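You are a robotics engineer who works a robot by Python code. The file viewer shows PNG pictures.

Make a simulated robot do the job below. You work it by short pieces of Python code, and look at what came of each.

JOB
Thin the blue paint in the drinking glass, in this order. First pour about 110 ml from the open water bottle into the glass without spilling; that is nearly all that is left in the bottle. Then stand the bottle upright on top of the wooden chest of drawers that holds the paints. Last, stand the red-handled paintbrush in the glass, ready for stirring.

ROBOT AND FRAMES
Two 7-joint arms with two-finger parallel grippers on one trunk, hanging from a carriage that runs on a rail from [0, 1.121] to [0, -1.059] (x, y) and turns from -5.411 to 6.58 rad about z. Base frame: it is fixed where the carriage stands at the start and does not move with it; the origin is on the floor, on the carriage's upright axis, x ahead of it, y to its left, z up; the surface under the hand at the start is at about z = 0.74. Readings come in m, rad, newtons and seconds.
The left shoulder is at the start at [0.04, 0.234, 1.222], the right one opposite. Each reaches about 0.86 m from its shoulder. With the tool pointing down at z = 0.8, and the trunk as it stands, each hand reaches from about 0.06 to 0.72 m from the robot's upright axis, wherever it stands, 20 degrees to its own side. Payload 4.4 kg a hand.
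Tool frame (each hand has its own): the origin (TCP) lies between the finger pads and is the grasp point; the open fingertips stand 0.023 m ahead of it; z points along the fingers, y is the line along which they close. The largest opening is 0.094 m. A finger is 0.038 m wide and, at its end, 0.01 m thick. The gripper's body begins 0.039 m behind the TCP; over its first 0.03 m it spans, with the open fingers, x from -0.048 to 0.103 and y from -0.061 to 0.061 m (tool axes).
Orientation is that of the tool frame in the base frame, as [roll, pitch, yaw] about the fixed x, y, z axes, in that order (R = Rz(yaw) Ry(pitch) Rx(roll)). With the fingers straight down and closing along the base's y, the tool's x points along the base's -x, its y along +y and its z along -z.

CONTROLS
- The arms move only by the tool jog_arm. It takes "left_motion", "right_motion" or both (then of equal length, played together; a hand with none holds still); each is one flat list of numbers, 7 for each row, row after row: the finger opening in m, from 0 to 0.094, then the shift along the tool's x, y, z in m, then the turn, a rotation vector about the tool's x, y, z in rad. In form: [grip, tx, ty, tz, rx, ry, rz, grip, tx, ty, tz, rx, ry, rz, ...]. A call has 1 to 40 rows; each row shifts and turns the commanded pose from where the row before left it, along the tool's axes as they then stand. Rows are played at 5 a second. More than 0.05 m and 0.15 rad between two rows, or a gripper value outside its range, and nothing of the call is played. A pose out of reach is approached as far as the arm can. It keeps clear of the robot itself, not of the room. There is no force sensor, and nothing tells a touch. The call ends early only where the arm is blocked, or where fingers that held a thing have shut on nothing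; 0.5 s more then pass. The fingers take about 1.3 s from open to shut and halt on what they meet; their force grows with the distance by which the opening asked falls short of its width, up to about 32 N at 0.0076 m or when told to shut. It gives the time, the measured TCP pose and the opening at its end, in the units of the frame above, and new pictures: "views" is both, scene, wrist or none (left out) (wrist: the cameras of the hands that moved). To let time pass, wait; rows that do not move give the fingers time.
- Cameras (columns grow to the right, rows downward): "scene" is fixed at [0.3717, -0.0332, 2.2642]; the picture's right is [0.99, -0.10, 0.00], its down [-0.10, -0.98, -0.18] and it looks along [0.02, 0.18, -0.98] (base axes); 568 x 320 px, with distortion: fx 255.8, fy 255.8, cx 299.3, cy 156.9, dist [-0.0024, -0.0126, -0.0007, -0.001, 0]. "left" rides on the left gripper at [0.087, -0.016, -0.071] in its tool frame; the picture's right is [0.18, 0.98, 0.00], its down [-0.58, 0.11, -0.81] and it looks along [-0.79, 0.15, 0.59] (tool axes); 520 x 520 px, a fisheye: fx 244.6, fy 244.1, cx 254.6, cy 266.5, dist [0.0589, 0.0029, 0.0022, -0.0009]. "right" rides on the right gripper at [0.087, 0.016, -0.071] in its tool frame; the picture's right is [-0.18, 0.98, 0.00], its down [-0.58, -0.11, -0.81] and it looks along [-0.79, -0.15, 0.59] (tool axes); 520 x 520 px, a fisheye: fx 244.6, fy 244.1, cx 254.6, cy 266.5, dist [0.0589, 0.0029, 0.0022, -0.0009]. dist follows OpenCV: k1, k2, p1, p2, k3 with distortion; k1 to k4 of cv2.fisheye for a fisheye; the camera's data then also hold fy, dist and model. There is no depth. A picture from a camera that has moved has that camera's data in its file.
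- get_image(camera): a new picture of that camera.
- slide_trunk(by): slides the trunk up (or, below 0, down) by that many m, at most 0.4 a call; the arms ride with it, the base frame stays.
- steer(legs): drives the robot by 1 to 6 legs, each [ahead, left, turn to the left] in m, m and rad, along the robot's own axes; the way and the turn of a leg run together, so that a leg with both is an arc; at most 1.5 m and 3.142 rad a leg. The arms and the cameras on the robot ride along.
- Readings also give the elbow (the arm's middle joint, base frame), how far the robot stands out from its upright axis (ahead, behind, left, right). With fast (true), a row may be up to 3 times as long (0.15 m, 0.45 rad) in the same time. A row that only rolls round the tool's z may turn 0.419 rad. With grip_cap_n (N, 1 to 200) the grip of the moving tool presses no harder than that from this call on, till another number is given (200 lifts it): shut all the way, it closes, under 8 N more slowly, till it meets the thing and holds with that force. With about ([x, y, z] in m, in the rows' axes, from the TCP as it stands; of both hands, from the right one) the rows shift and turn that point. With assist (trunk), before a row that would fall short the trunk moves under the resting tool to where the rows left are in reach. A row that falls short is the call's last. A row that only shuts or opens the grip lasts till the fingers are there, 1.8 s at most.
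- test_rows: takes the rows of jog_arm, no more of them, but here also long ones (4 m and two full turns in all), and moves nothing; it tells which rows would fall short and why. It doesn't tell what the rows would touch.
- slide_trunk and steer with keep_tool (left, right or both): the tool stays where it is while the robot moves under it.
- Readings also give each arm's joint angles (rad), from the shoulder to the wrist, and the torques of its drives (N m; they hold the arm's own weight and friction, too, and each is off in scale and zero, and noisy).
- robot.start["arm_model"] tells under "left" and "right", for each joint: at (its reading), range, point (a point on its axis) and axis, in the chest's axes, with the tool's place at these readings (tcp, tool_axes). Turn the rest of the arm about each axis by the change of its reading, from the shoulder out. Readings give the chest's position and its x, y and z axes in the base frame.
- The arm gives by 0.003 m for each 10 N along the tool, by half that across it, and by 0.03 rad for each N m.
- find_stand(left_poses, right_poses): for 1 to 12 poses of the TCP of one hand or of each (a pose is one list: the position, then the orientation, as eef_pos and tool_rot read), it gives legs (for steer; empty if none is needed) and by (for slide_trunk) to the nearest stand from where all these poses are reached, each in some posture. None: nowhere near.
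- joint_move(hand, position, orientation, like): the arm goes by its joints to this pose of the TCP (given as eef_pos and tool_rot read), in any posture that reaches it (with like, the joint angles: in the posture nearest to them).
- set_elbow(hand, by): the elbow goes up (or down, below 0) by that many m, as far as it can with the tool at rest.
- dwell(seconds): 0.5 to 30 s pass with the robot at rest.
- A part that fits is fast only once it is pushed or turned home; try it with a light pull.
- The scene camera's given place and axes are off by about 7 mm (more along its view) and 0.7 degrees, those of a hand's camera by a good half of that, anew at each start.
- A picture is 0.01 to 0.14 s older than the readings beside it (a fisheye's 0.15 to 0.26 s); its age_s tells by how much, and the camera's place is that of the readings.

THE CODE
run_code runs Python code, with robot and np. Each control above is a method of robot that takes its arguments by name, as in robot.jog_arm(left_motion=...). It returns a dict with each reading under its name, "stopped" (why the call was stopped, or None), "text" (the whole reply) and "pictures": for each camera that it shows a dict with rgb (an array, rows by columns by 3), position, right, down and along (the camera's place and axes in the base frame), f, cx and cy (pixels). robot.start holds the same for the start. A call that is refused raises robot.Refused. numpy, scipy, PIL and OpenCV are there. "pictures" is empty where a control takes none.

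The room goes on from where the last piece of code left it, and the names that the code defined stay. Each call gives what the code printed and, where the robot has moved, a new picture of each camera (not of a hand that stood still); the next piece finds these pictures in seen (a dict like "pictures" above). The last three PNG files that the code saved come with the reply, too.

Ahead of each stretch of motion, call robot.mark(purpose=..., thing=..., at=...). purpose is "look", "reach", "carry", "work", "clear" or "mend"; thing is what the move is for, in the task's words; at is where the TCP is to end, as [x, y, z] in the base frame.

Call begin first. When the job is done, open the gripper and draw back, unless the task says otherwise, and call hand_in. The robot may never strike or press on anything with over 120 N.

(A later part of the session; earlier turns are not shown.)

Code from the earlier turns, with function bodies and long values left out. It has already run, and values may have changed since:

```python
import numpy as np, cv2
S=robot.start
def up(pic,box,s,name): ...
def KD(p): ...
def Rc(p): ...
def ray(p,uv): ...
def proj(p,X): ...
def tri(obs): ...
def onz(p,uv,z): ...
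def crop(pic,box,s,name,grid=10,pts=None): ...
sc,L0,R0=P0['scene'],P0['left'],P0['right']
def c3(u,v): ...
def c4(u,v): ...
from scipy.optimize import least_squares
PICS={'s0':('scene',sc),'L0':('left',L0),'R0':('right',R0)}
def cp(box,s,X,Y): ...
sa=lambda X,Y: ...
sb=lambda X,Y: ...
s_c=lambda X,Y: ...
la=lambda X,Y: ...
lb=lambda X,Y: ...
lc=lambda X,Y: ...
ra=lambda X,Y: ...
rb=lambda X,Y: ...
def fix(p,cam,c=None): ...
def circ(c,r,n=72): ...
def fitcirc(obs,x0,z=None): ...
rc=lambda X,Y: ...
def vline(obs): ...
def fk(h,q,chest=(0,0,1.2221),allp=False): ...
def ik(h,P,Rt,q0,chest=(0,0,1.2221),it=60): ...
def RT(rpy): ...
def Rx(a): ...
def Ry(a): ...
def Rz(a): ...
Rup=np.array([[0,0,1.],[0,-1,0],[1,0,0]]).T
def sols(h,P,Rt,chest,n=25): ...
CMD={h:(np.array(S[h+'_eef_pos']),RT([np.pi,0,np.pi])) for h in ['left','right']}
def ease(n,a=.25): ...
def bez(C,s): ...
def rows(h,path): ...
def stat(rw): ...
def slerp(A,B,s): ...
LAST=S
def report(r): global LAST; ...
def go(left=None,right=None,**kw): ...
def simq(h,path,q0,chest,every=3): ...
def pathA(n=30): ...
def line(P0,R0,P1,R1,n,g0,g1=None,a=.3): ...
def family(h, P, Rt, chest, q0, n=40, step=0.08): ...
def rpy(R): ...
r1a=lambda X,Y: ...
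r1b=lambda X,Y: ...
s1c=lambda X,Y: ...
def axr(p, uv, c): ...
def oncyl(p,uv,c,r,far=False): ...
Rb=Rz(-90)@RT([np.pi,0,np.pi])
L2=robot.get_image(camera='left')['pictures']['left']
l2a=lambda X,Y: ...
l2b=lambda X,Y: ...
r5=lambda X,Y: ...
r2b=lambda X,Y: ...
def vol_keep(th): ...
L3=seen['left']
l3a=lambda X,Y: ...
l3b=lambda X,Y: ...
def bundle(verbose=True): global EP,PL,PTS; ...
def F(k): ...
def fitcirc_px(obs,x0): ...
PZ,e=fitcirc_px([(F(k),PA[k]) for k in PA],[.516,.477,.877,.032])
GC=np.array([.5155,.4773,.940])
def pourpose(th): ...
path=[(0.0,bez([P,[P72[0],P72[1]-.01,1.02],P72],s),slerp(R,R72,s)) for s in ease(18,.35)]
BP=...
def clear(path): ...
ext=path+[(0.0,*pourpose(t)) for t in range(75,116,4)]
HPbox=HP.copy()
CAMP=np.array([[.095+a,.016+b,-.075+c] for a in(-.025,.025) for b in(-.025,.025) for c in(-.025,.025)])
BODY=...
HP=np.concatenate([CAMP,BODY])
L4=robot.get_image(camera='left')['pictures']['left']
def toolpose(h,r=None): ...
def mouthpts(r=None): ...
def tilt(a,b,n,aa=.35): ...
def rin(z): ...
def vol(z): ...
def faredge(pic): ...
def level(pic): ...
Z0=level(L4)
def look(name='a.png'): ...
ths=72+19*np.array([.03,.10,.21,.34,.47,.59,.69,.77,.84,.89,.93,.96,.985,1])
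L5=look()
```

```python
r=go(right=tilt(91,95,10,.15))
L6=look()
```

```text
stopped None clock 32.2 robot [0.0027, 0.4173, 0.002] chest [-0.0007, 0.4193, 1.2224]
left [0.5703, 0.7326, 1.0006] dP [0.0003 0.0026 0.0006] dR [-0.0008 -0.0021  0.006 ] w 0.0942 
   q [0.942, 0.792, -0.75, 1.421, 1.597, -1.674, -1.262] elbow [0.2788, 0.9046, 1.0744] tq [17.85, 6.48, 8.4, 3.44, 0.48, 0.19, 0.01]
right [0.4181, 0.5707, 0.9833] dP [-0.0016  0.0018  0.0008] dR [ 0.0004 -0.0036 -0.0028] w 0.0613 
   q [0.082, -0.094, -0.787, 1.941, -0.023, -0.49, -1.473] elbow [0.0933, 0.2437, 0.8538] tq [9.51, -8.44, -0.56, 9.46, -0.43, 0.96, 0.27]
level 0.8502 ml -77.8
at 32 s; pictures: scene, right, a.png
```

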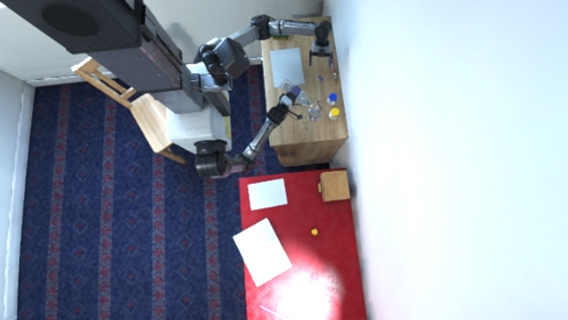

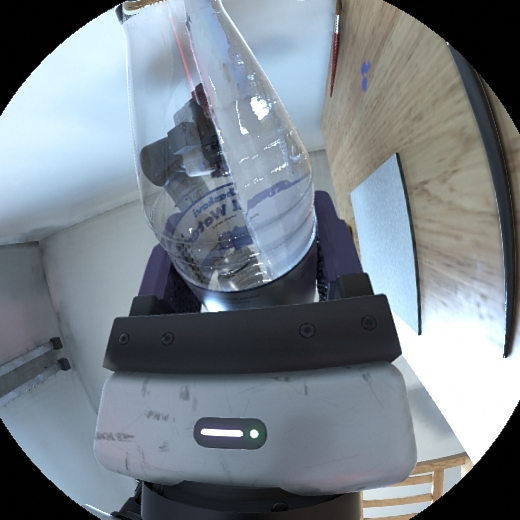

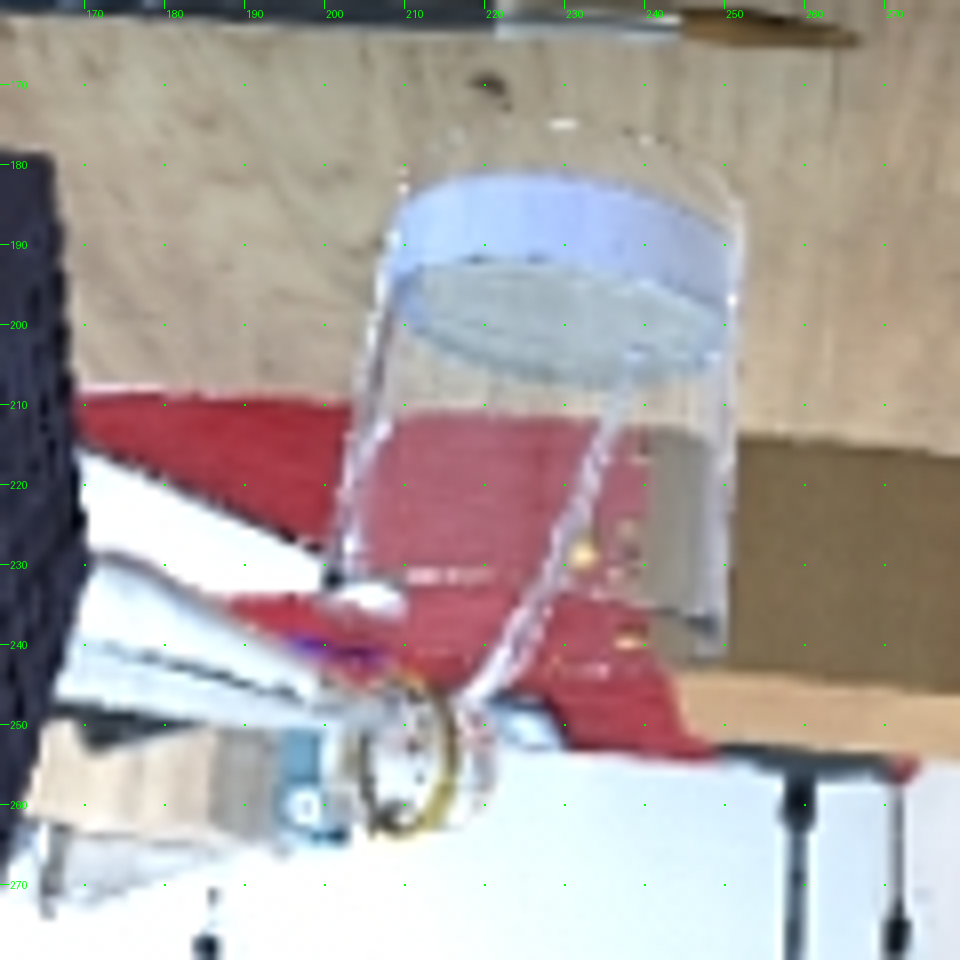

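```python
r=go(right=tilt(95,97,12,.15))
def nearedge(pic):
    im=pic['rgb'].astype(float); b=im[...,2]-im[...,1]; out=[]
    for u in range(218,229):
        col=b[184:232,u-1:u+2].mean(1); g=col[:-2]-col[2:]; i=int(np.argmax(g)); i=min(max(i,1),len(g)-2)
        out.append((u,184+i+1+.5*(g[i-1]-g[i+1])/(g[i-1]-2*g[i]+g[i+1]-1e-9)))
    return out
def zof(uv,far=False):
    z=.88
    for i in range(4): z=oncyl(FL3,uv,PZ,rin(z),far)[2]
    return z
FL3=F('L3')
def level(pic): return np.median([zof(uv) for uv in nearedge(pic)])
Z0=level(L5); print(Z0,vol(level(L6)-Z0+.8725))
def look(name='a.png'):
    rr_=robot.get_image(camera='left'); p=rr_['pictures']['left']; z=level(p)-Z0+.8725
    print('t',rr_.get('clock'),'level',round(z,4),'ml',round(vol(z),1)); crop(p,(160,160,280,280),8,name,pts=proj(FL3,circ([PZ[0],PZ[1],.9013],rin(.9013),16))); return p
L7=look()
```

```text
stopped None clock 37.3 robot [0.0027, 0.4173, 0.002] chest [-0.0007, 0.4193, 1.2224]
left [0.5703, 0.7327, 1.0006] dP [0.0003 0.0027 0.0006] dR [-0.0008 -0.0021  0.006 ] w 0.0942 
   q [0.942, 0.792, -0.75, 1.421, 1.597, -1.674, -1.262] elbow [0.2788, 0.9046, 1.0744] tq [17.87, 6.48, 8.32, 3.41, 0.5, 0.16, 0.0]
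right [0.4203, 0.5713, 0.9858] dP [ 0.      0.003  -0.0005] dR [-0.0024  0.0007 -0.0003] w 0.0614 
   q [0.082, -0.103, -0.78, 1.95, -0.009, -0.511, -1.457] elbow [0.0938, 0.2502, 0.8557] tq [9.48, -8.25, -0.46, 9.01, -0.37, 1.06, 0.28]
0.8975014264370007 -65.99662021520864
t None level 0.865 ml -26.8
at 38 s; pictures: scene, right, a.png
```

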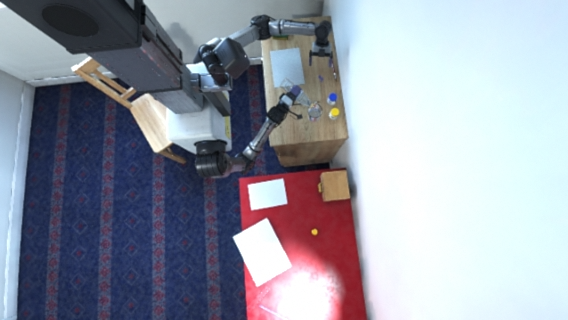

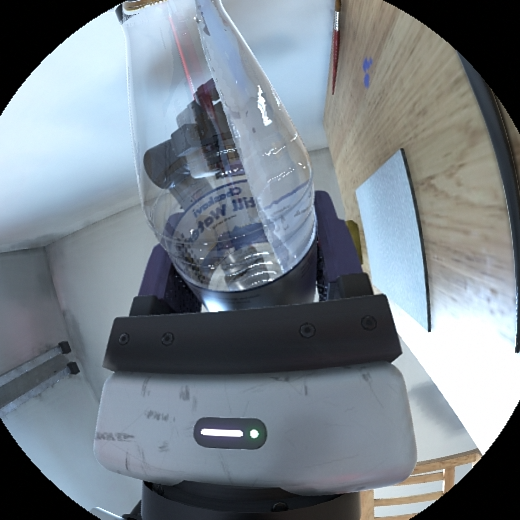

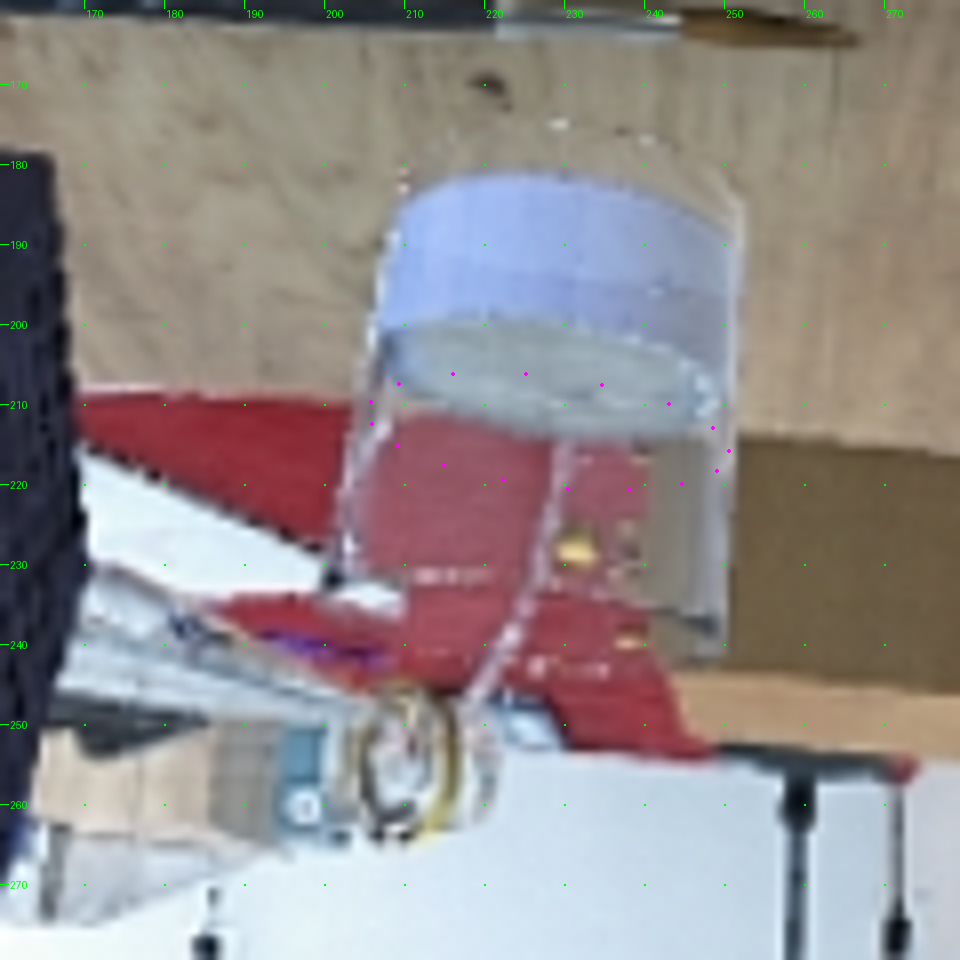

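```python
Z0=zof((224,188.4))
def ml_now():
    p=robot.get_image(camera='left')['pictures']['left']; return vol(level(p)-Z0+.8725),p
def goq(path):
    r=robot.jog_arm(right_motion=rows('right',path)); CMD['right']=(path[-1][1],path[-1][2]); return r
th=97; log=[(th,None,ml_now()[0])]
r=goq(tilt(97,100,8,.15)); th=100
while True:
    m,p=ml_now(); log.append((th,r['clock'],m))
    if m>=105 or th>=112 or r['stopped']: break
    st=1.0 if m>98 else 2.0
    r=goq(tilt(th,th+st,2 if m>98 else 4,.15)); th+=st
if m>=105 and not r['stopped']:
    r=goq(tilt(th,82,6,.25)); th=82
report(r); print(Z0,log)
crop(p,(160,160,280,280),8,'b.png')
L8=look()
```

```text
stopped None clock 46.1 robot [0.0027, 0.4173, 0.002] chest [-0.0007, 0.4192, 1.2224]
left [0.5703, 0.7325, 1.0006] dP [0.0003 0.0025 0.0006] dR [-0.0008 -0.0021  0.006 ] w 0.0942 
   q [0.942, 0.792, -0.75, 1.421, 1.597, -1.674, -1.262] elbow [0.2788, 0.9046, 1.0744] tq [17.79, 6.52, 8.35, 3.37, 0.47, 0.19, 0.0]
right [0.4173, 0.5716, 0.962] dP [-0.001   0.0013 -0.0004] dR [ 0.0059  0.0034 -0.0014] w 0.0612 
   q [0.105, -0.044, -0.834, 1.902, -0.126, -0.44, -1.541] elbow [0.1001, 0.2228, 0.85] tq [9.02, -7.06, 0.04, 9.2, -0.4, 0.93, 0.31]
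0.8725655030409323 [(97, None, np.float64(81.27672976115119)), (100, 42.1, np.float64(95.41606755935585)), (102.0, 43.5, np.float64(107.21281990592152))]
t None level 0.9036 ml 119.1
at 47 s; pictures: scene, right, b.png, a.png
```

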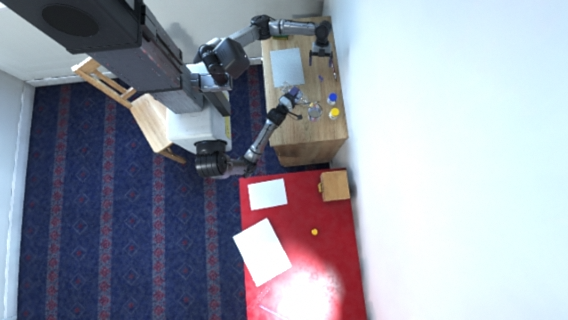

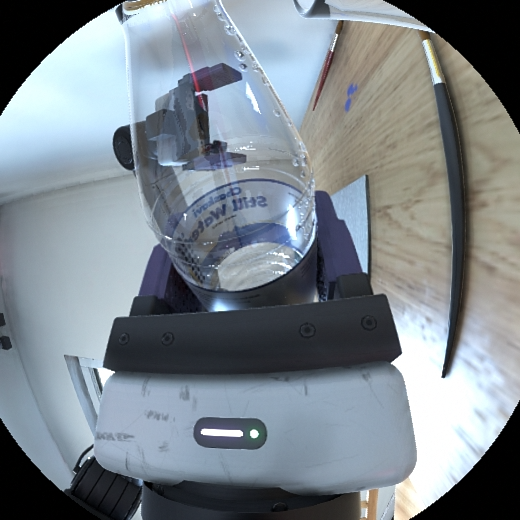

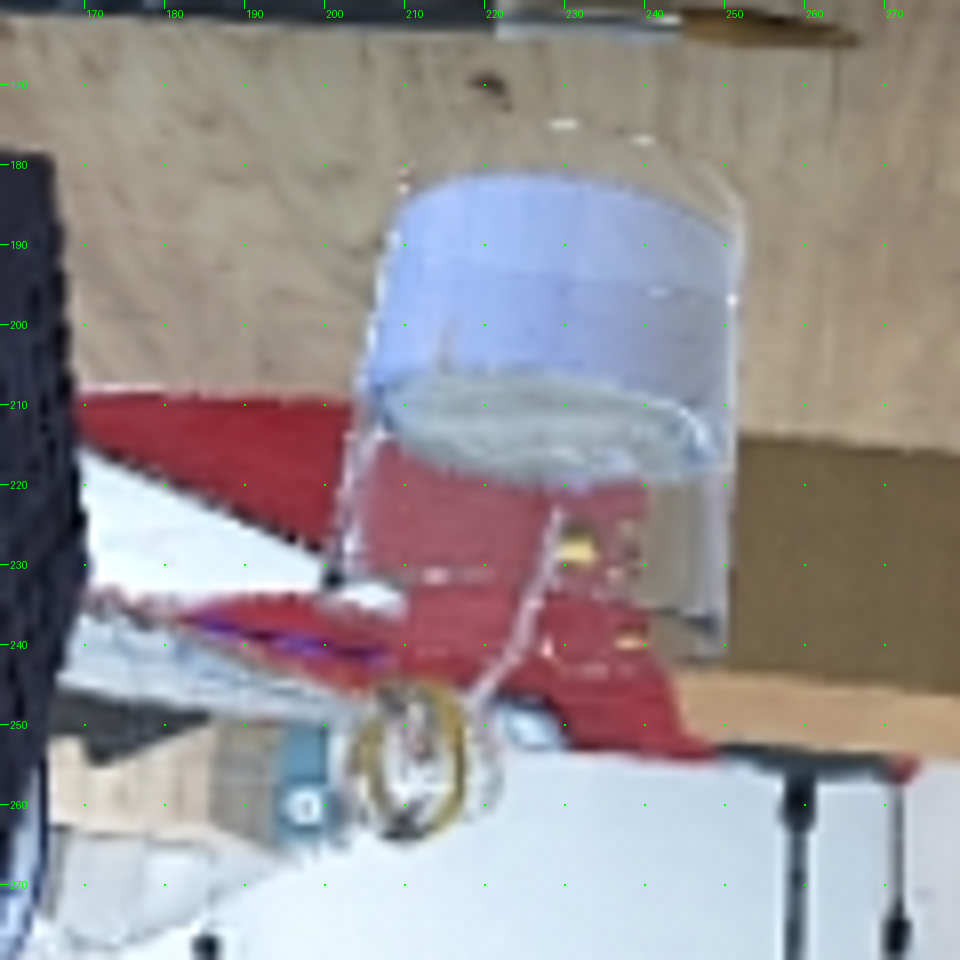

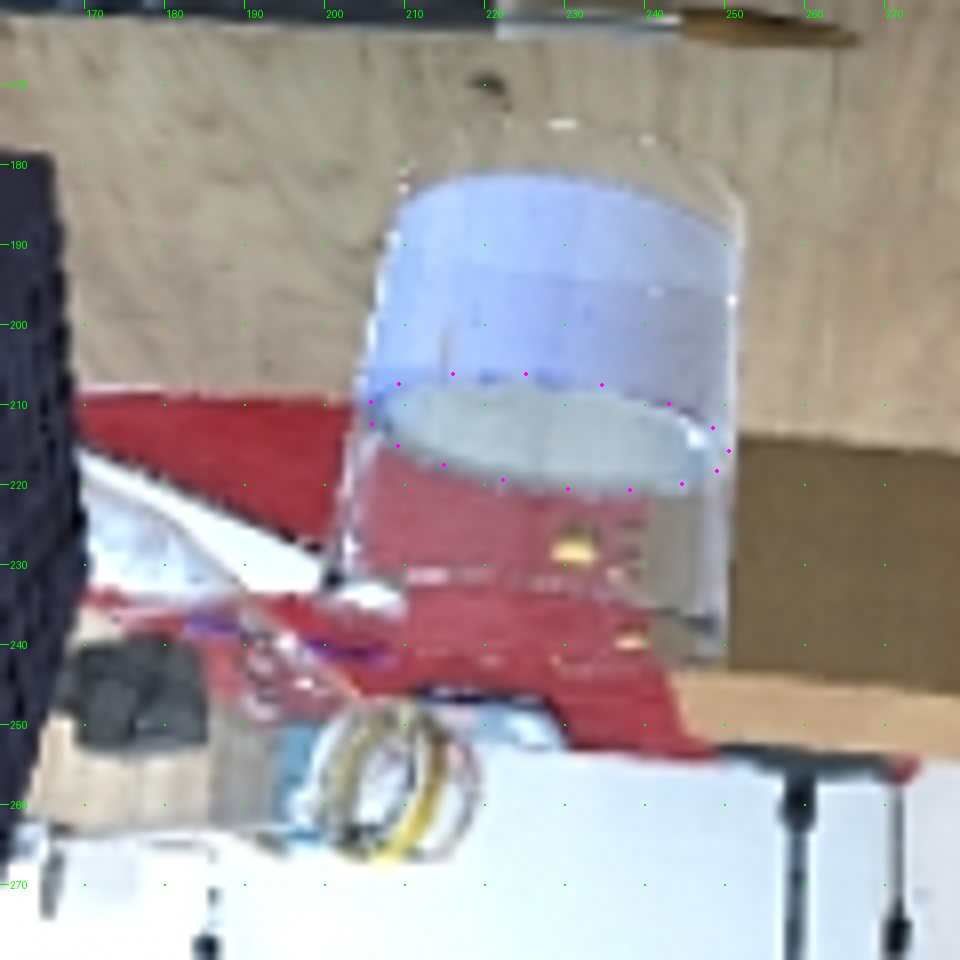

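```python
P,R=CMD['right']; Rpl=Rz(48)@Rup; Ppl=np.array([.355,.418,.9362])
n=24; ss=ease(n,.35)
path=[(0.0,bez([P,[.405,.56,1.02],[.355,.418,1.05],[.355,.418,.99],Ppl+[0,0,.006]],s),slerp(R,Rpl,min(1,np.sin(min(1,s/.72)*np.pi/2)))) for s in ss[:-2]]
z=path[-1][1][2]
path+=[(0.0,np.array([Ppl[0],Ppl[1],z+(Ppl[2]-z)*s]),Rpl) for s in [.33,.6,.8,.93,1]]
back=line(Ppl,Rpl,Ppl-Rpl[:,2]*.11+[0,0,.015],Rpl,8,.094)
print(stat(rows('right',path)),clear(path[:14]),[np.round(p[1],3).tolist() for p in path[::3]])
t=robot.test_rows(right_motion=rows('right',path+back))['text']; print(t)
assert t.startswith('every row') and clear(path[:14])[0]>.012 and clear(path[:14])[1]>.88
robot.mark(purpose='carry',thing='water bottle onto the wooden chest of drawers',at=Ppl.tolist())
r=go(right=path)
L9=robot.get_image(camera='left')['pictures']['left']
crop(L9,(80,150,280,320),6,'a.png')
```

```text
(27, np.float64(0.0165), np.float64(0.149)) [0.0143 0.8959] [[0.418, 0.57, 0.964], [0.413, 0.563, 0.98], [0.399, 0.533, 1.003], [0.382, 0.49, 1.016], [0.367, 0.452, 1.012], [0.358, 0.428, 0.993], [0.355, 0.419, 0.966], [0.355, 0.418, 0.946], [0.355, 0.418, 0.938]]
every row is in reach
stopped None clock 54.8 robot [0.0027, 0.4173, 0.002] chest [-0.0003, 0.4201, 1.2229]
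left [0.5701, 0.733, 1.0005] dP [0.0001 0.003  0.0005] dR [-0.0008 -0.0021  0.006 ] w 0.0942 
   q [0.941, 0.792, -0.75, 1.421, 1.597, -1.672, -1.264] elbow [0.2765, 0.9044, 1.0781] tq [17.57, 6.38, 8.33, 3.34, 0.46, 0.2, -0.01]
right [0.3543, 0.4199, 0.938] dP [-0.0007  0.0019  0.0018] dR [ 0.0048 -0.0004 -0.0002] w 0.0609 
   q [0.171, 0.578, -1.045, 2.218, -0.648, -0.391, -2.087] elbow [0.1124, 0.0038, 0.8996] tq [7.36, 4.22, 3.17, 5.51, -0.37, -0.34, 0.27]
at 55 s; pictures: scene, right, a.png
```

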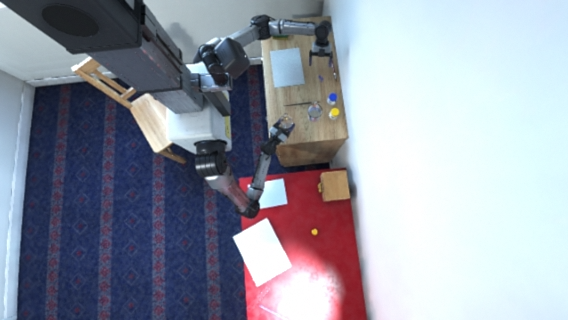

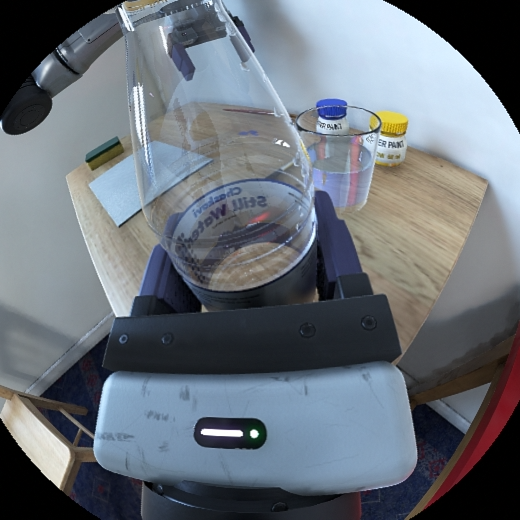

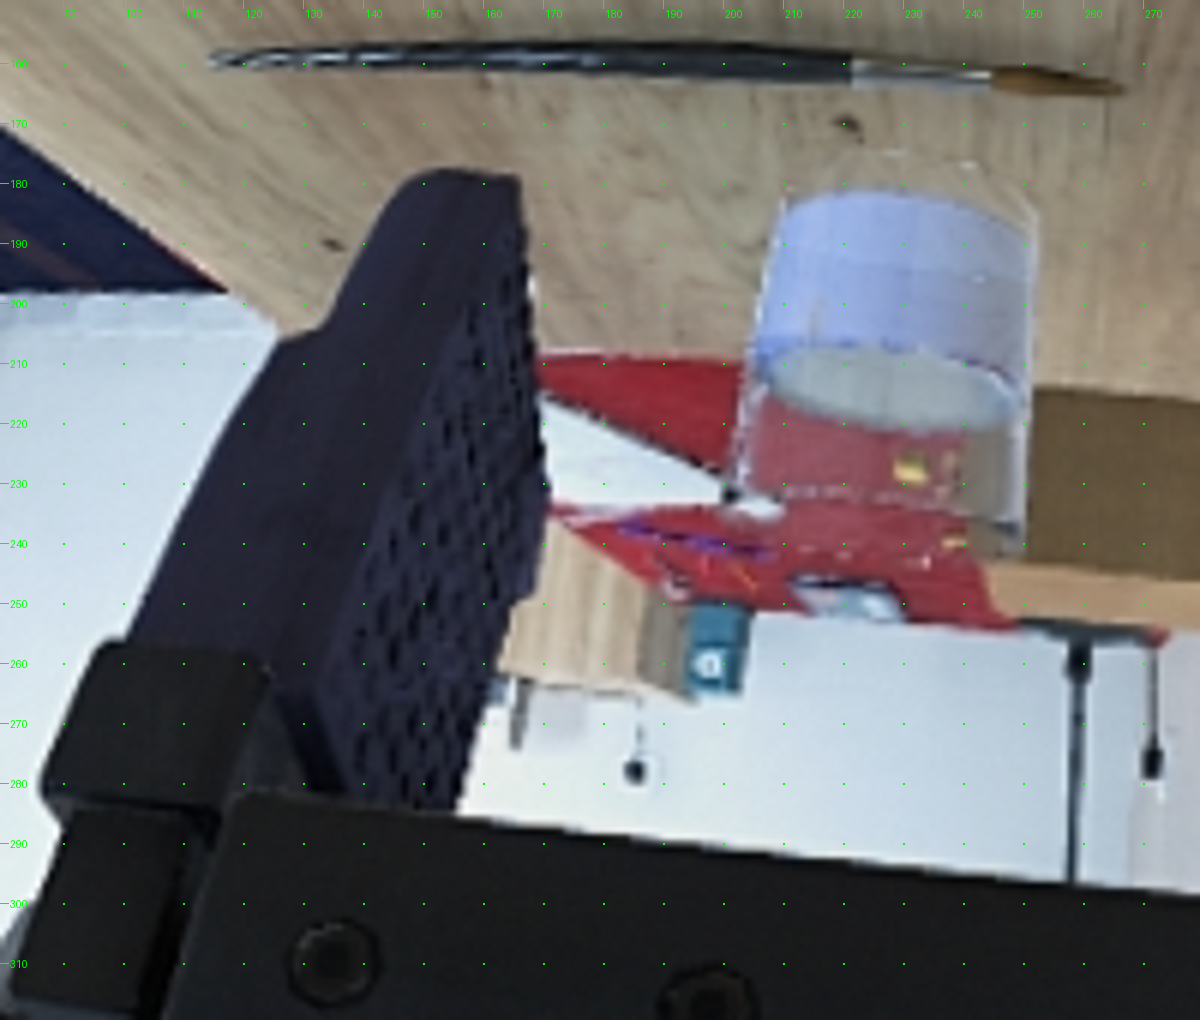

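```python
R7=seen['right']
Pb=Ppl-Rpl[:,2]*.11+[0,0,.02]
robot.mark(purpose='clear',thing='water bottle',at=Pb.tolist())
r=go(right=[(.094,Ppl,Rpl)]+line(Ppl,Rpl,Pb,Rpl,9,.094))
```

```text
stopped None clock 57.7 robot [0.0027, 0.4173, 0.002] chest [-0.0003, 0.4199, 1.2228]
left [0.57, 0.7327, 1.0004] dP [0.     0.0027 0.0004] dR [-0.0008 -0.0021  0.006 ] w 0.0942 
   q [0.941, 0.792, -0.749, 1.421, 1.597, -1.672, -1.264] elbow [0.2754, 0.9079, 1.0781] tq [17.9, 6.73, 8.32, 3.44, 0.43, 0.14, 0.03]
right [0.2814, 0.3391, 0.9559] dP [ 0.      0.0028 -0.0003] dR [0.0057 0.0009 0.0008] w 0.094 
   q [-0.168, 0.806, -0.843, 2.447, -0.822, -0.284, -1.972] elbow [0.0162, -0.0699, 0.9457] tq [3.54, 5.68, 2.66, 8.61, -0.68, 0.3, 0.31]
at 58 s; pictures: scene, right
```

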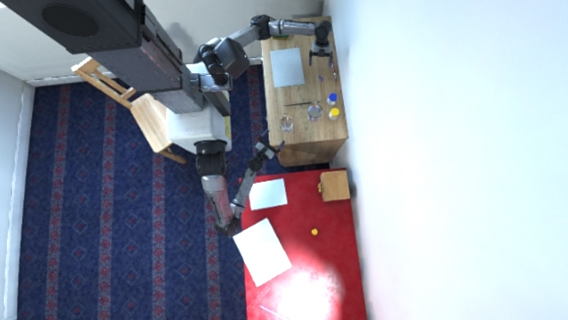

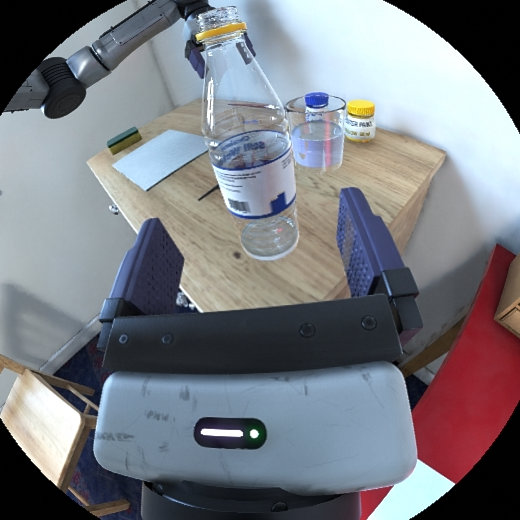

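```python
R8=seen['right']
def intool(p,h,r):
    P,R=toolpose(h,r); q=dict(fix(p,h)); q['position']=R.T@(q['position']-P)
    for k in ['right','down','along']: q[k]=R.T@q[k]
    return q
TL=intool(L0,'left',S); TR=intool(R0,'right',S); print(TL['position'],TR['position'])
tips=np.array([[x,y,.023] for x in(-.019,.019) for y in(-.057,-.047,.047,.057)])
crop(L0,(70,165,430,500),4,'a.png',grid=20,pts=proj(TL,tips))
crop(R0,(80,165,440,500),4,'b.png',grid=20,pts=proj(TR,tips))
z=.854
print('brush L2',[onz(F('L2'),l2b(*u),z) for u in [(191,866),(300,872),(400,879),(523,889)]])
print('brush L3',[onz(F('L3'),l3b(*u),z) for u in [(1119,415),(1164,340),(1222,237),(1275,135),(1327,40)]])
print('edge L3',[onz(F('L3'),l3b(*u),.849) for u in [(1435,135),(1320,278),(1200,425),(1050,605)]])
print('edge L2',[onz(F('L2'),l2b(*u),.849) for u in [(110,886),(400,916),(870,985)]])
print('corner',vline([(F('s0'),sa(876,10)),(F('s0'),sa(868,90)),(F('L0'),lb(1020,903)),(F('L0'),lb(1108,1075)),(F('L2'),l2b(1110,735)),(F('L2'),l2b(1250,1045))]))
crop(L2,(165,215,265,250),14,'c.png')
```

```text
[ 0.0877 -0.0157 -0.0719] [ 0.0894  0.0207 -0.0718]
brush L2 [array([0.6685, 0.7284, 0.854 ]), array([0.6636, 0.7825, 0.854 ]), array([0.6597, 0.8314, 0.854 ]), array([0.6553, 0.8917, 0.854 ])]
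brush L3 [array([0.6731, 0.668 , 0.854 ]), array([0.6717, 0.6951, 0.854 ]), array([0.6695, 0.7257, 0.854 ]), array([0.6673, 0.7509, 0.854 ]), array([0.666 , 0.7715, 0.854 ])]
edge L3 [array([0.697 , 0.7606, 0.849 ]), array([0.6968, 0.7202, 0.849 ]), array([0.6967, 0.6664, 0.849 ]), array([0.6964, 0.5667, 0.849 ])]
edge L2 [array([0.6954, 0.6846, 0.849 ]), array([0.692 , 0.8347, 0.849 ]), array([0.6957, 1.0952, 0.849 ])]
corner [0.6964 1.3696]
at 58 s; pictures: a.png, b.png, c.png
```

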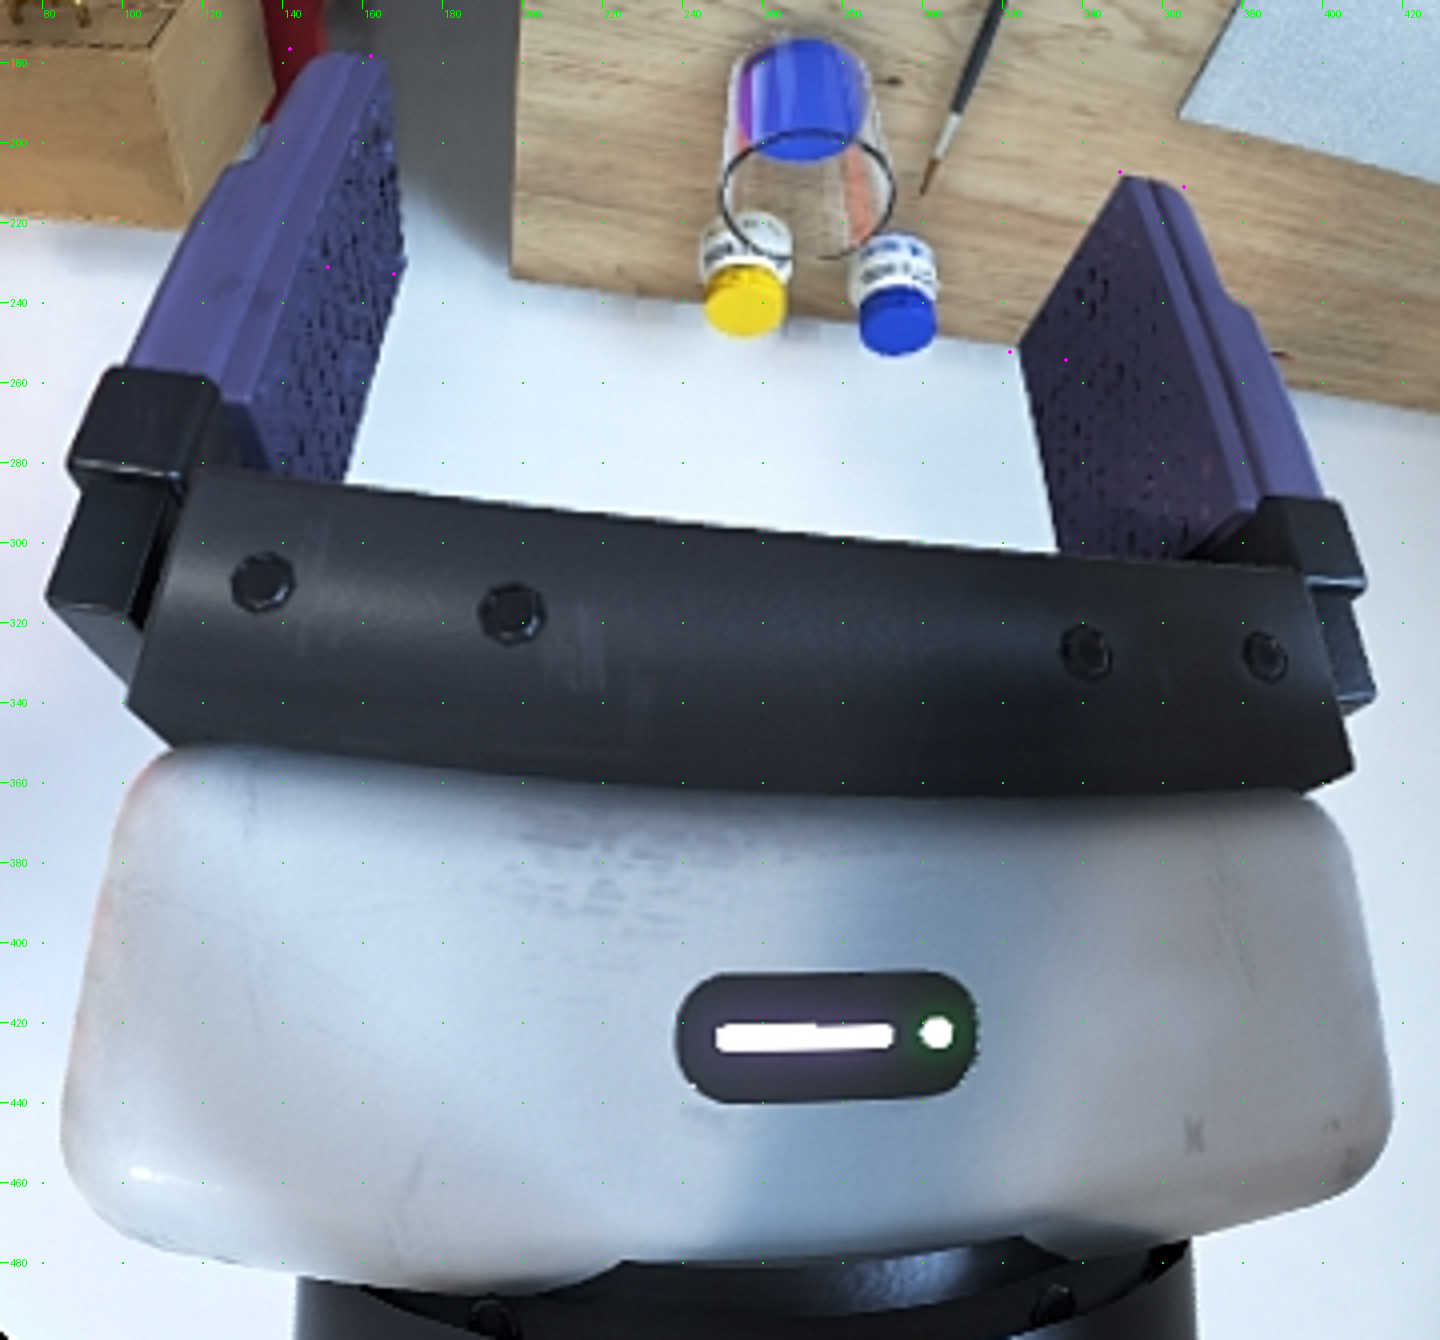

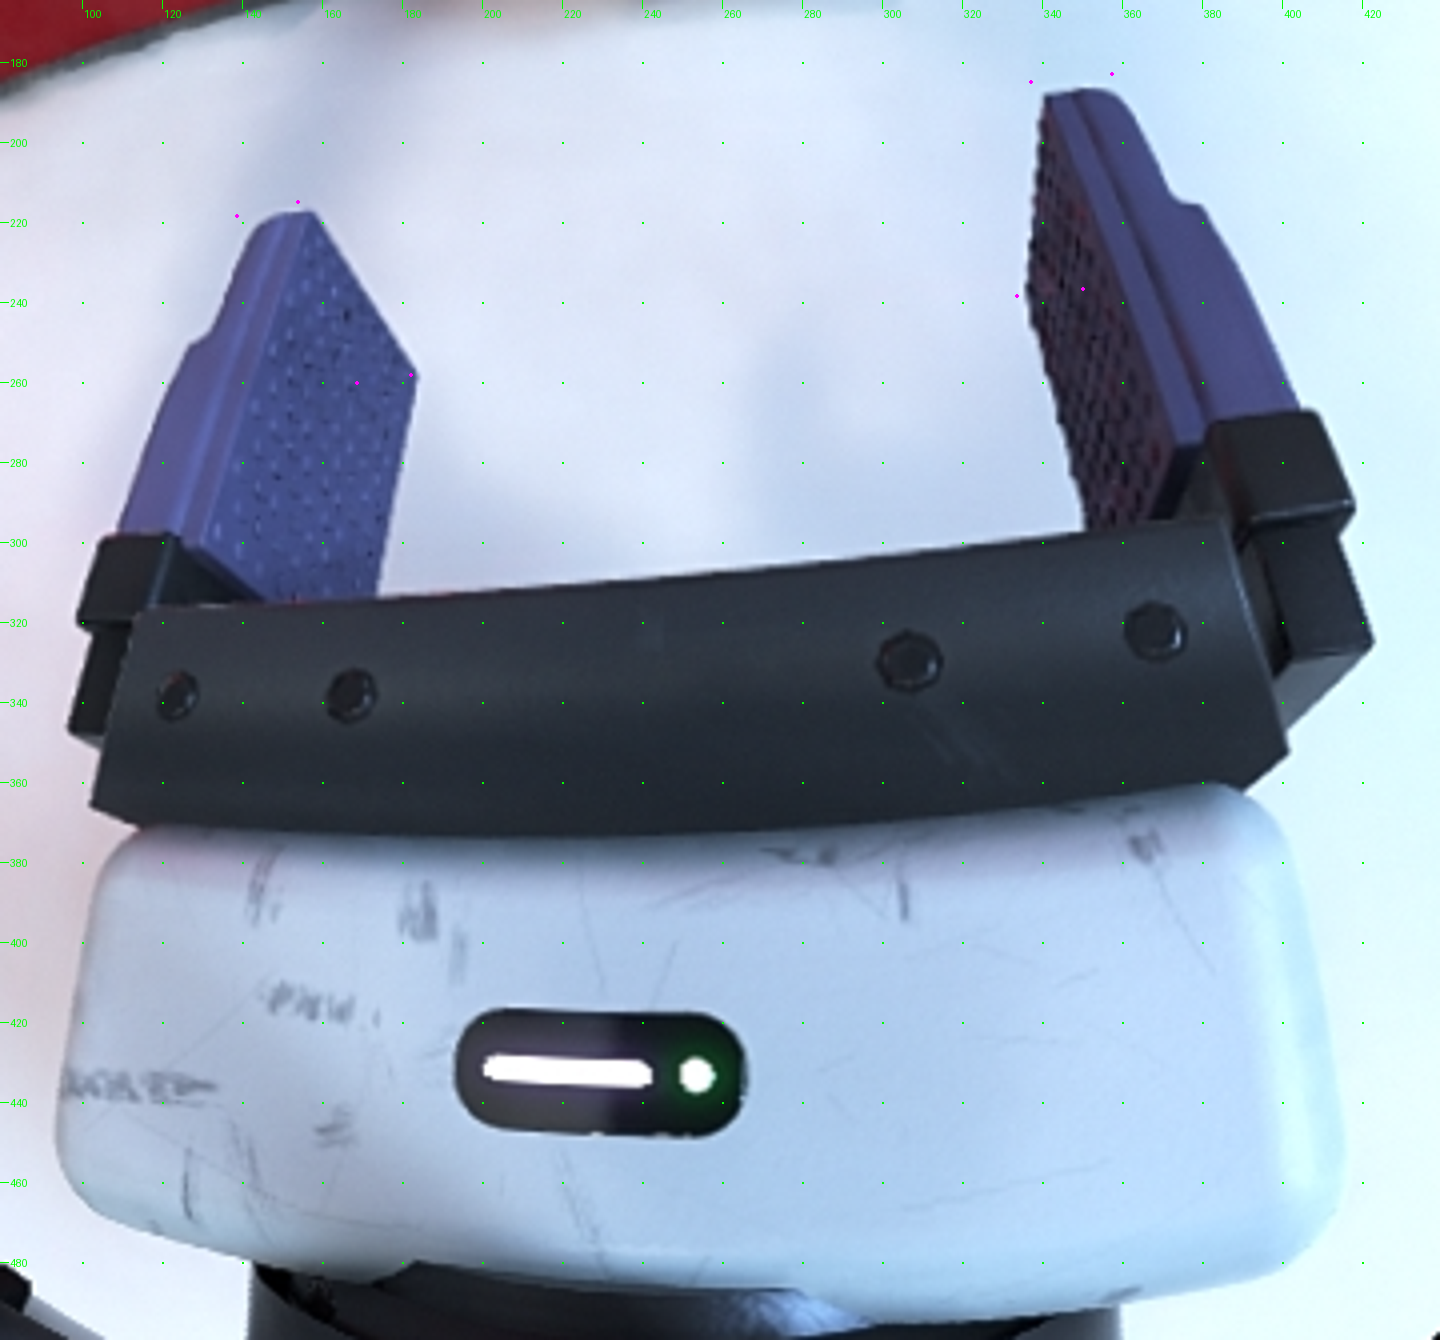

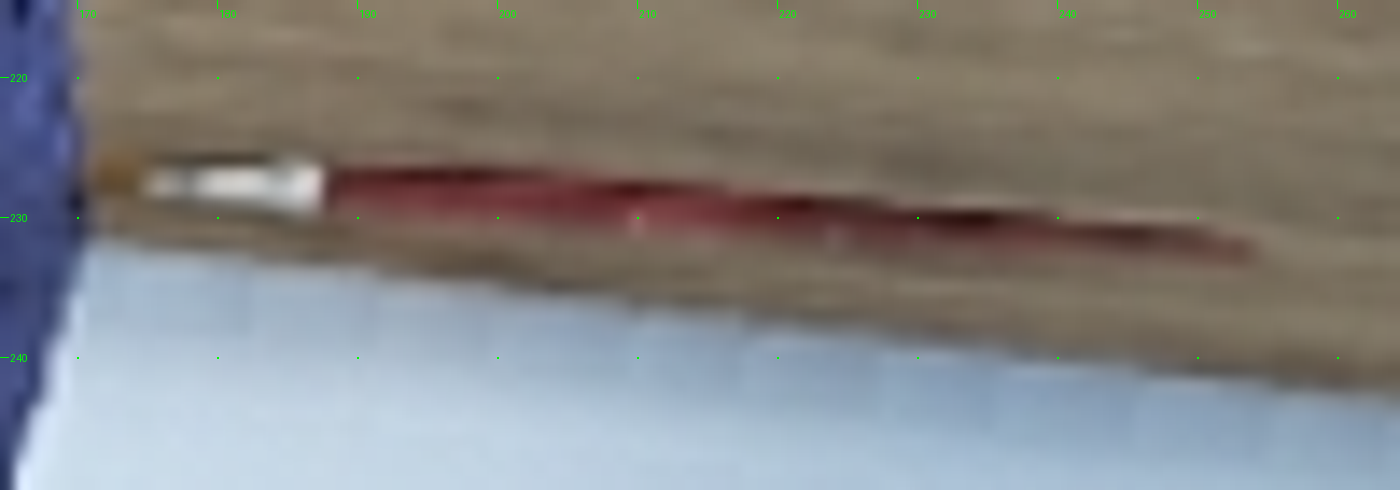

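```python
ga=lambda X,Y:cp((70,165),4,X,Y); gb=lambda X,Y:cp((80,165),4,X,Y)
pairs={'tipL':(ga(382,57),gb(314,211)),'tipL2':(ga(407,263),gb(418,376)),'tipR':(ga(1124,175),gb(1045,94)),'tipR2':(ga(1019,346),gb(1026,290)),
'railL':(ga(199,468),gb(143,607)),'railL2':(ga(126,706),gb(89,806)),'railR':(ga(1302,566),gb(1224,513)),'railR2':(ga(1355,769),gb(1290,752)),
's1':(ga(263,582),gb(176,697)),'s2':(ga(512,614),gb(351,695)),'s3':(ga(1086,654),gb(909,661)),'s4':(ga(1266,657),gb(1156,631)),
'carL':(ga(47,597),gb(67,730)),'carR':(ga(1377,693),gb(1375,641)),'led':(ga(937,1032),gb(696,1075))}
def rs(x):
    a=fix(TL,'left',x[:6]); b=fix(TR,'right',x[6:]); r=list(x/np.array(([.0015]*3+[.002]*3)*2))
    for k,(u,v) in pairs.items():
        X,_=tri([(a,u),(b,v)]); r+=list((proj(a,X)[0]-u)/.5)+list((proj(b,X)[0]-v)/.5)
        if k.startswith('tip'): r+=list((X-[-.019 if k.endswith('2') else .019,-.047 if k[3]=='L' else .047,.023])/.0006)
    return r
x=least_squares(rs,np.zeros(12),x_scale=.001).x; print(x)
TL2=fix(TL,'left',x[:6]); TR2=fix(TR,'right',x[6:]); print(TL2['position'],TR2['position'])
for k,(u,v) in pairs.items(): print(k,*tri([(TL2,u),(TR2,v)]))
for nm,u,v in [('bodyL',ga(61,1130),gb(55,1135)),('bodyR',ga(1393,1100),gb(1346,1160)),('cylL',ga(296,1320),gb(247,1320)),('cylR',ga(1197,1320),gb(1121,1320))]: print(nm,*tri([(TL2,u),(TR2,v)]))
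DL=x[:6].copy()
crop(seen['scene'],(290,10,350,90),12,'a.png')
crop(R8,(130,0,290,130),7,'b.png')
```

```text
[-0.0009  0.0011 -0.0015  0.0002 -0.0034  0.0012 -0.0018 -0.0002 -0.0007  0.0007  0.0025 -0.0014]
[ 0.0881 -0.0166 -0.0736] [ 0.0904  0.019  -0.072 ]
tipL [ 0.0169 -0.048   0.0244] [array([-0. ,  0.5]), array([-0.1, -0.5])]
tipL2 [-0.0169 -0.0464  0.0218] [array([-0. ,  0.6]), array([-0.1, -0.6])]
tipR [0.0177 0.0476 0.0231] [array([ 0. , -0.2]), array([0. , 0.2])]
tipR2 [-0.018   0.0472  0.023 ] [array([ 0.1, -1.1]), array([0.2, 1.1])]
railL [ 0.0244 -0.0464 -0.0381] [array([ 0. , -0.4]), array([0. , 0.3])]
railL2 [ 0.0253 -0.046  -0.0573] [array([-0. ,  0.1]), array([-0., -0.])]
railR [ 0.0252  0.0467 -0.0384] [array([0. , 0.5]), array([-0.1, -0.6])]
railR2 [ 0.0255  0.0464 -0.0574] [array([-0. , -0.1]), array([0. , 0.1])]
s1 [ 0.0259 -0.0384 -0.0474] [array([-0. ,  0.3]), array([-0. , -0.2])]
s2 [ 0.0258 -0.021  -0.0474] [array([ 0. , -0.1]), array([0. , 0.1])]
s3 [ 0.026   0.0214 -0.0475] [array([-0. , -0.2]), array([0. , 0.2])]
s4 [ 0.0262  0.0388 -0.0475] [array([-0. , -0.1]), array([0. , 0.1])]
carL [ 0.0183 -0.0585 -0.0482] [array([-0. ,  0.3]), array([-0. , -0.2])]
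carR [ 0.0185  0.0589 -0.0483] [array([0. , 0.2]), array([-0.1, -0.3])]
led [ 0.0275  0.0067 -0.074 ] [array([-0. , -0.1]), array([0. , 0.1])]
bodyL [ 0.0226 -0.0458 -0.0847] [array([-0.1,  0.4]), array([ 0.1, -0.3])]
bodyR [ 0.0235  0.0457 -0.084 ] [array([-0.1, -0.5]), array([0.1, 0.7])]
cylL [ 0.0132 -0.032  -0.097 ] [array([-0.1,  3. ]), array([ 0.4, -2.4])]
cylR [ 0.0137  0.0324 -0.0967] [array([-0.8, -8.7]), array([-0.3,  9.9])]
at 58 s; pictures: a.png, b.png
```

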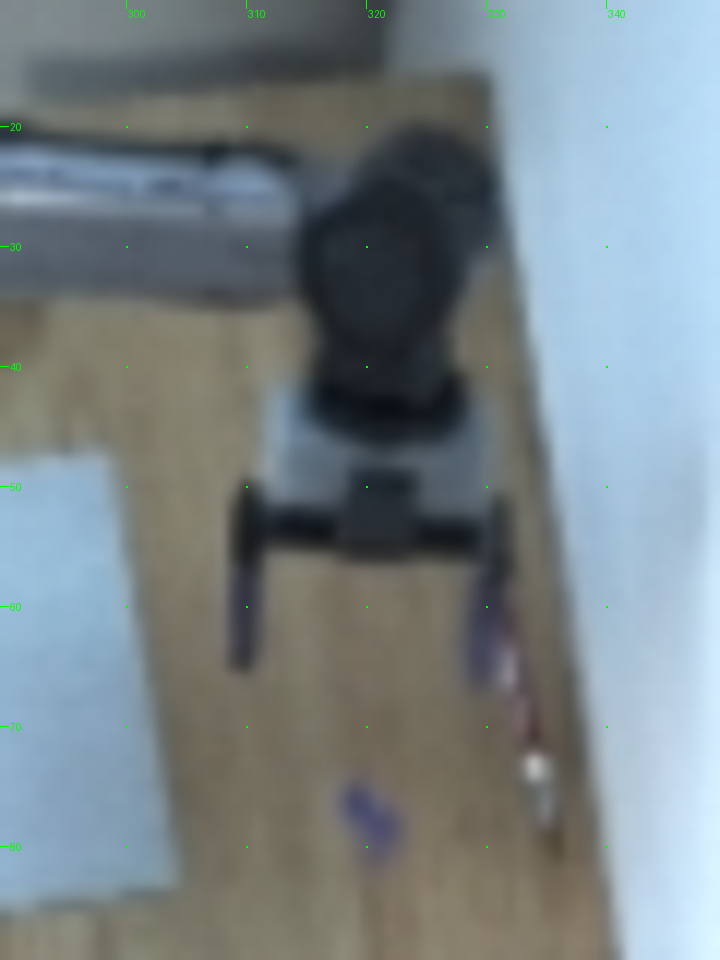

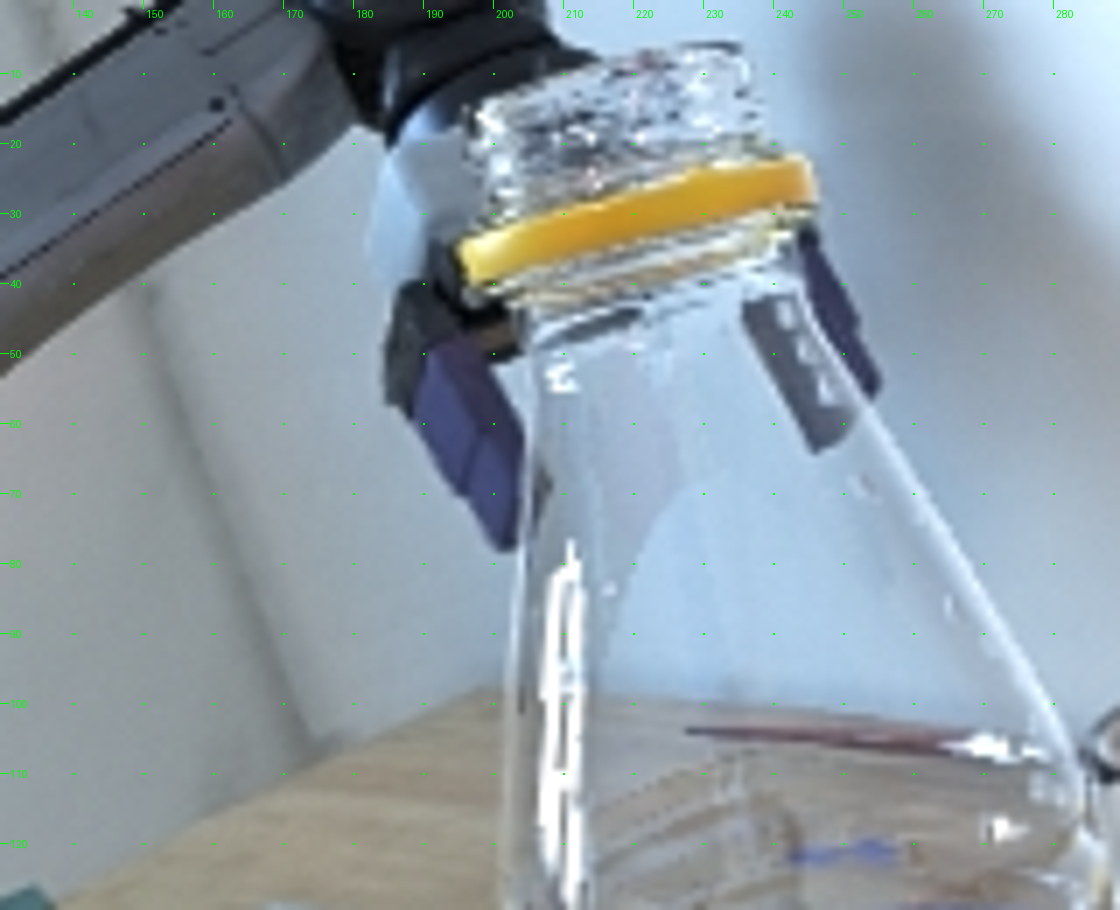

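```python
CMD['left']=(CMD['left'][0]+np.array([.0003,.0026,.0006]),CMD['left'][1])
P,R=CMD['left']; Rbr=Rz(4)@Rb; Pbr=np.array([.640,.815,.873]); Ppre=np.array([.637,.815,.905])
path=[(.094+(.068-.094)*min(1,s*1.4),bez([P,[.625,.81,.975],Ppre],s),slerp(R,Rbr,np.sin(s*np.pi/2))) for s in ease(14,.35)]
t=robot.test_rows(left_motion=rows('left',path+line(Ppre,Rbr,Pbr,Rbr,4,.068)))['text']; print(stat(rows('left',path)),t)
assert t.startswith('every row')
robot.mark(purpose='reach',thing='red-handled paintbrush',at=Pbr.tolist())
r=go(left=path)
```

```text
(14, np.float64(0.0155), np.float64(0.079)) every row is in reach
stopped None clock 60.8 robot [0.0027, 0.4173, 0.002] chest [-0.0003, 0.42, 1.2228]
left [0.6365, 0.8162, 0.9046] dP [-0.0005  0.0012 -0.0004] dR [-0.0019 -0.0017  0.0014] w 0.069 
   q [1.04, 0.677, -0.974, 1.056, 1.101, -1.567, -1.246] elbow [0.3153, 0.8667, 1.0832] tq [19.84, 5.3, 7.23, 3.35, -0.06, 0.08, 0.0]
right [0.2818, 0.3394, 0.956] dP [ 0.0004  0.0031 -0.0002] dR [ 0.0048 -0.0002  0.0028] w 0.094 
   q [-0.166, 0.805, -0.843, 2.445, -0.822, -0.284, -1.972] elbow [0.0162, -0.0699, 0.9457] tq [3.63, 6.37, 2.52, 8.73, -0.59, 0.21, 0.3]
at 61 s; pictures: scene, right, left
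```

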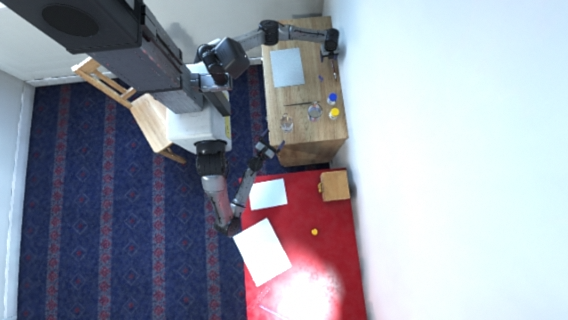

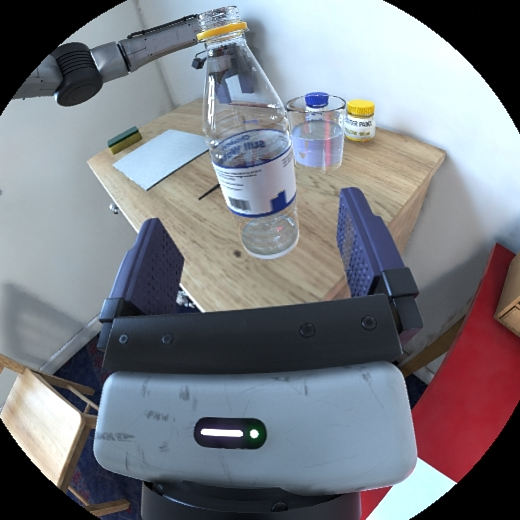

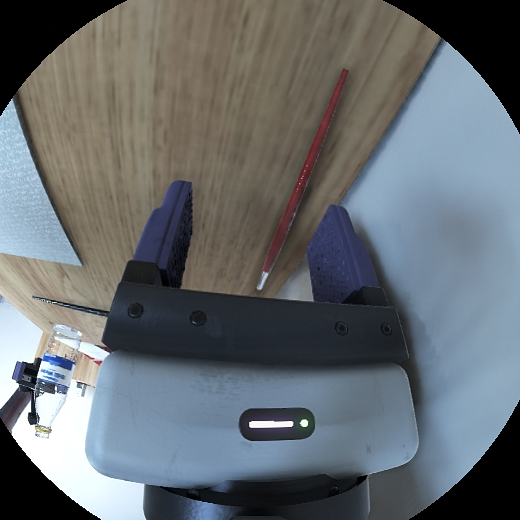

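```python
L10=seen['left']; PICS['L10']=('left',L10); rL10=LAST
crop(L10,(230,30,450,300),5,'a.png')
crop(L10,(0,80,130,330),5,'b.png')
crop(R7,(55,90,500,250),3,'c.png',grid=20)
```

```text
at 61 s; pictures: a.png, b.png, c.png
```

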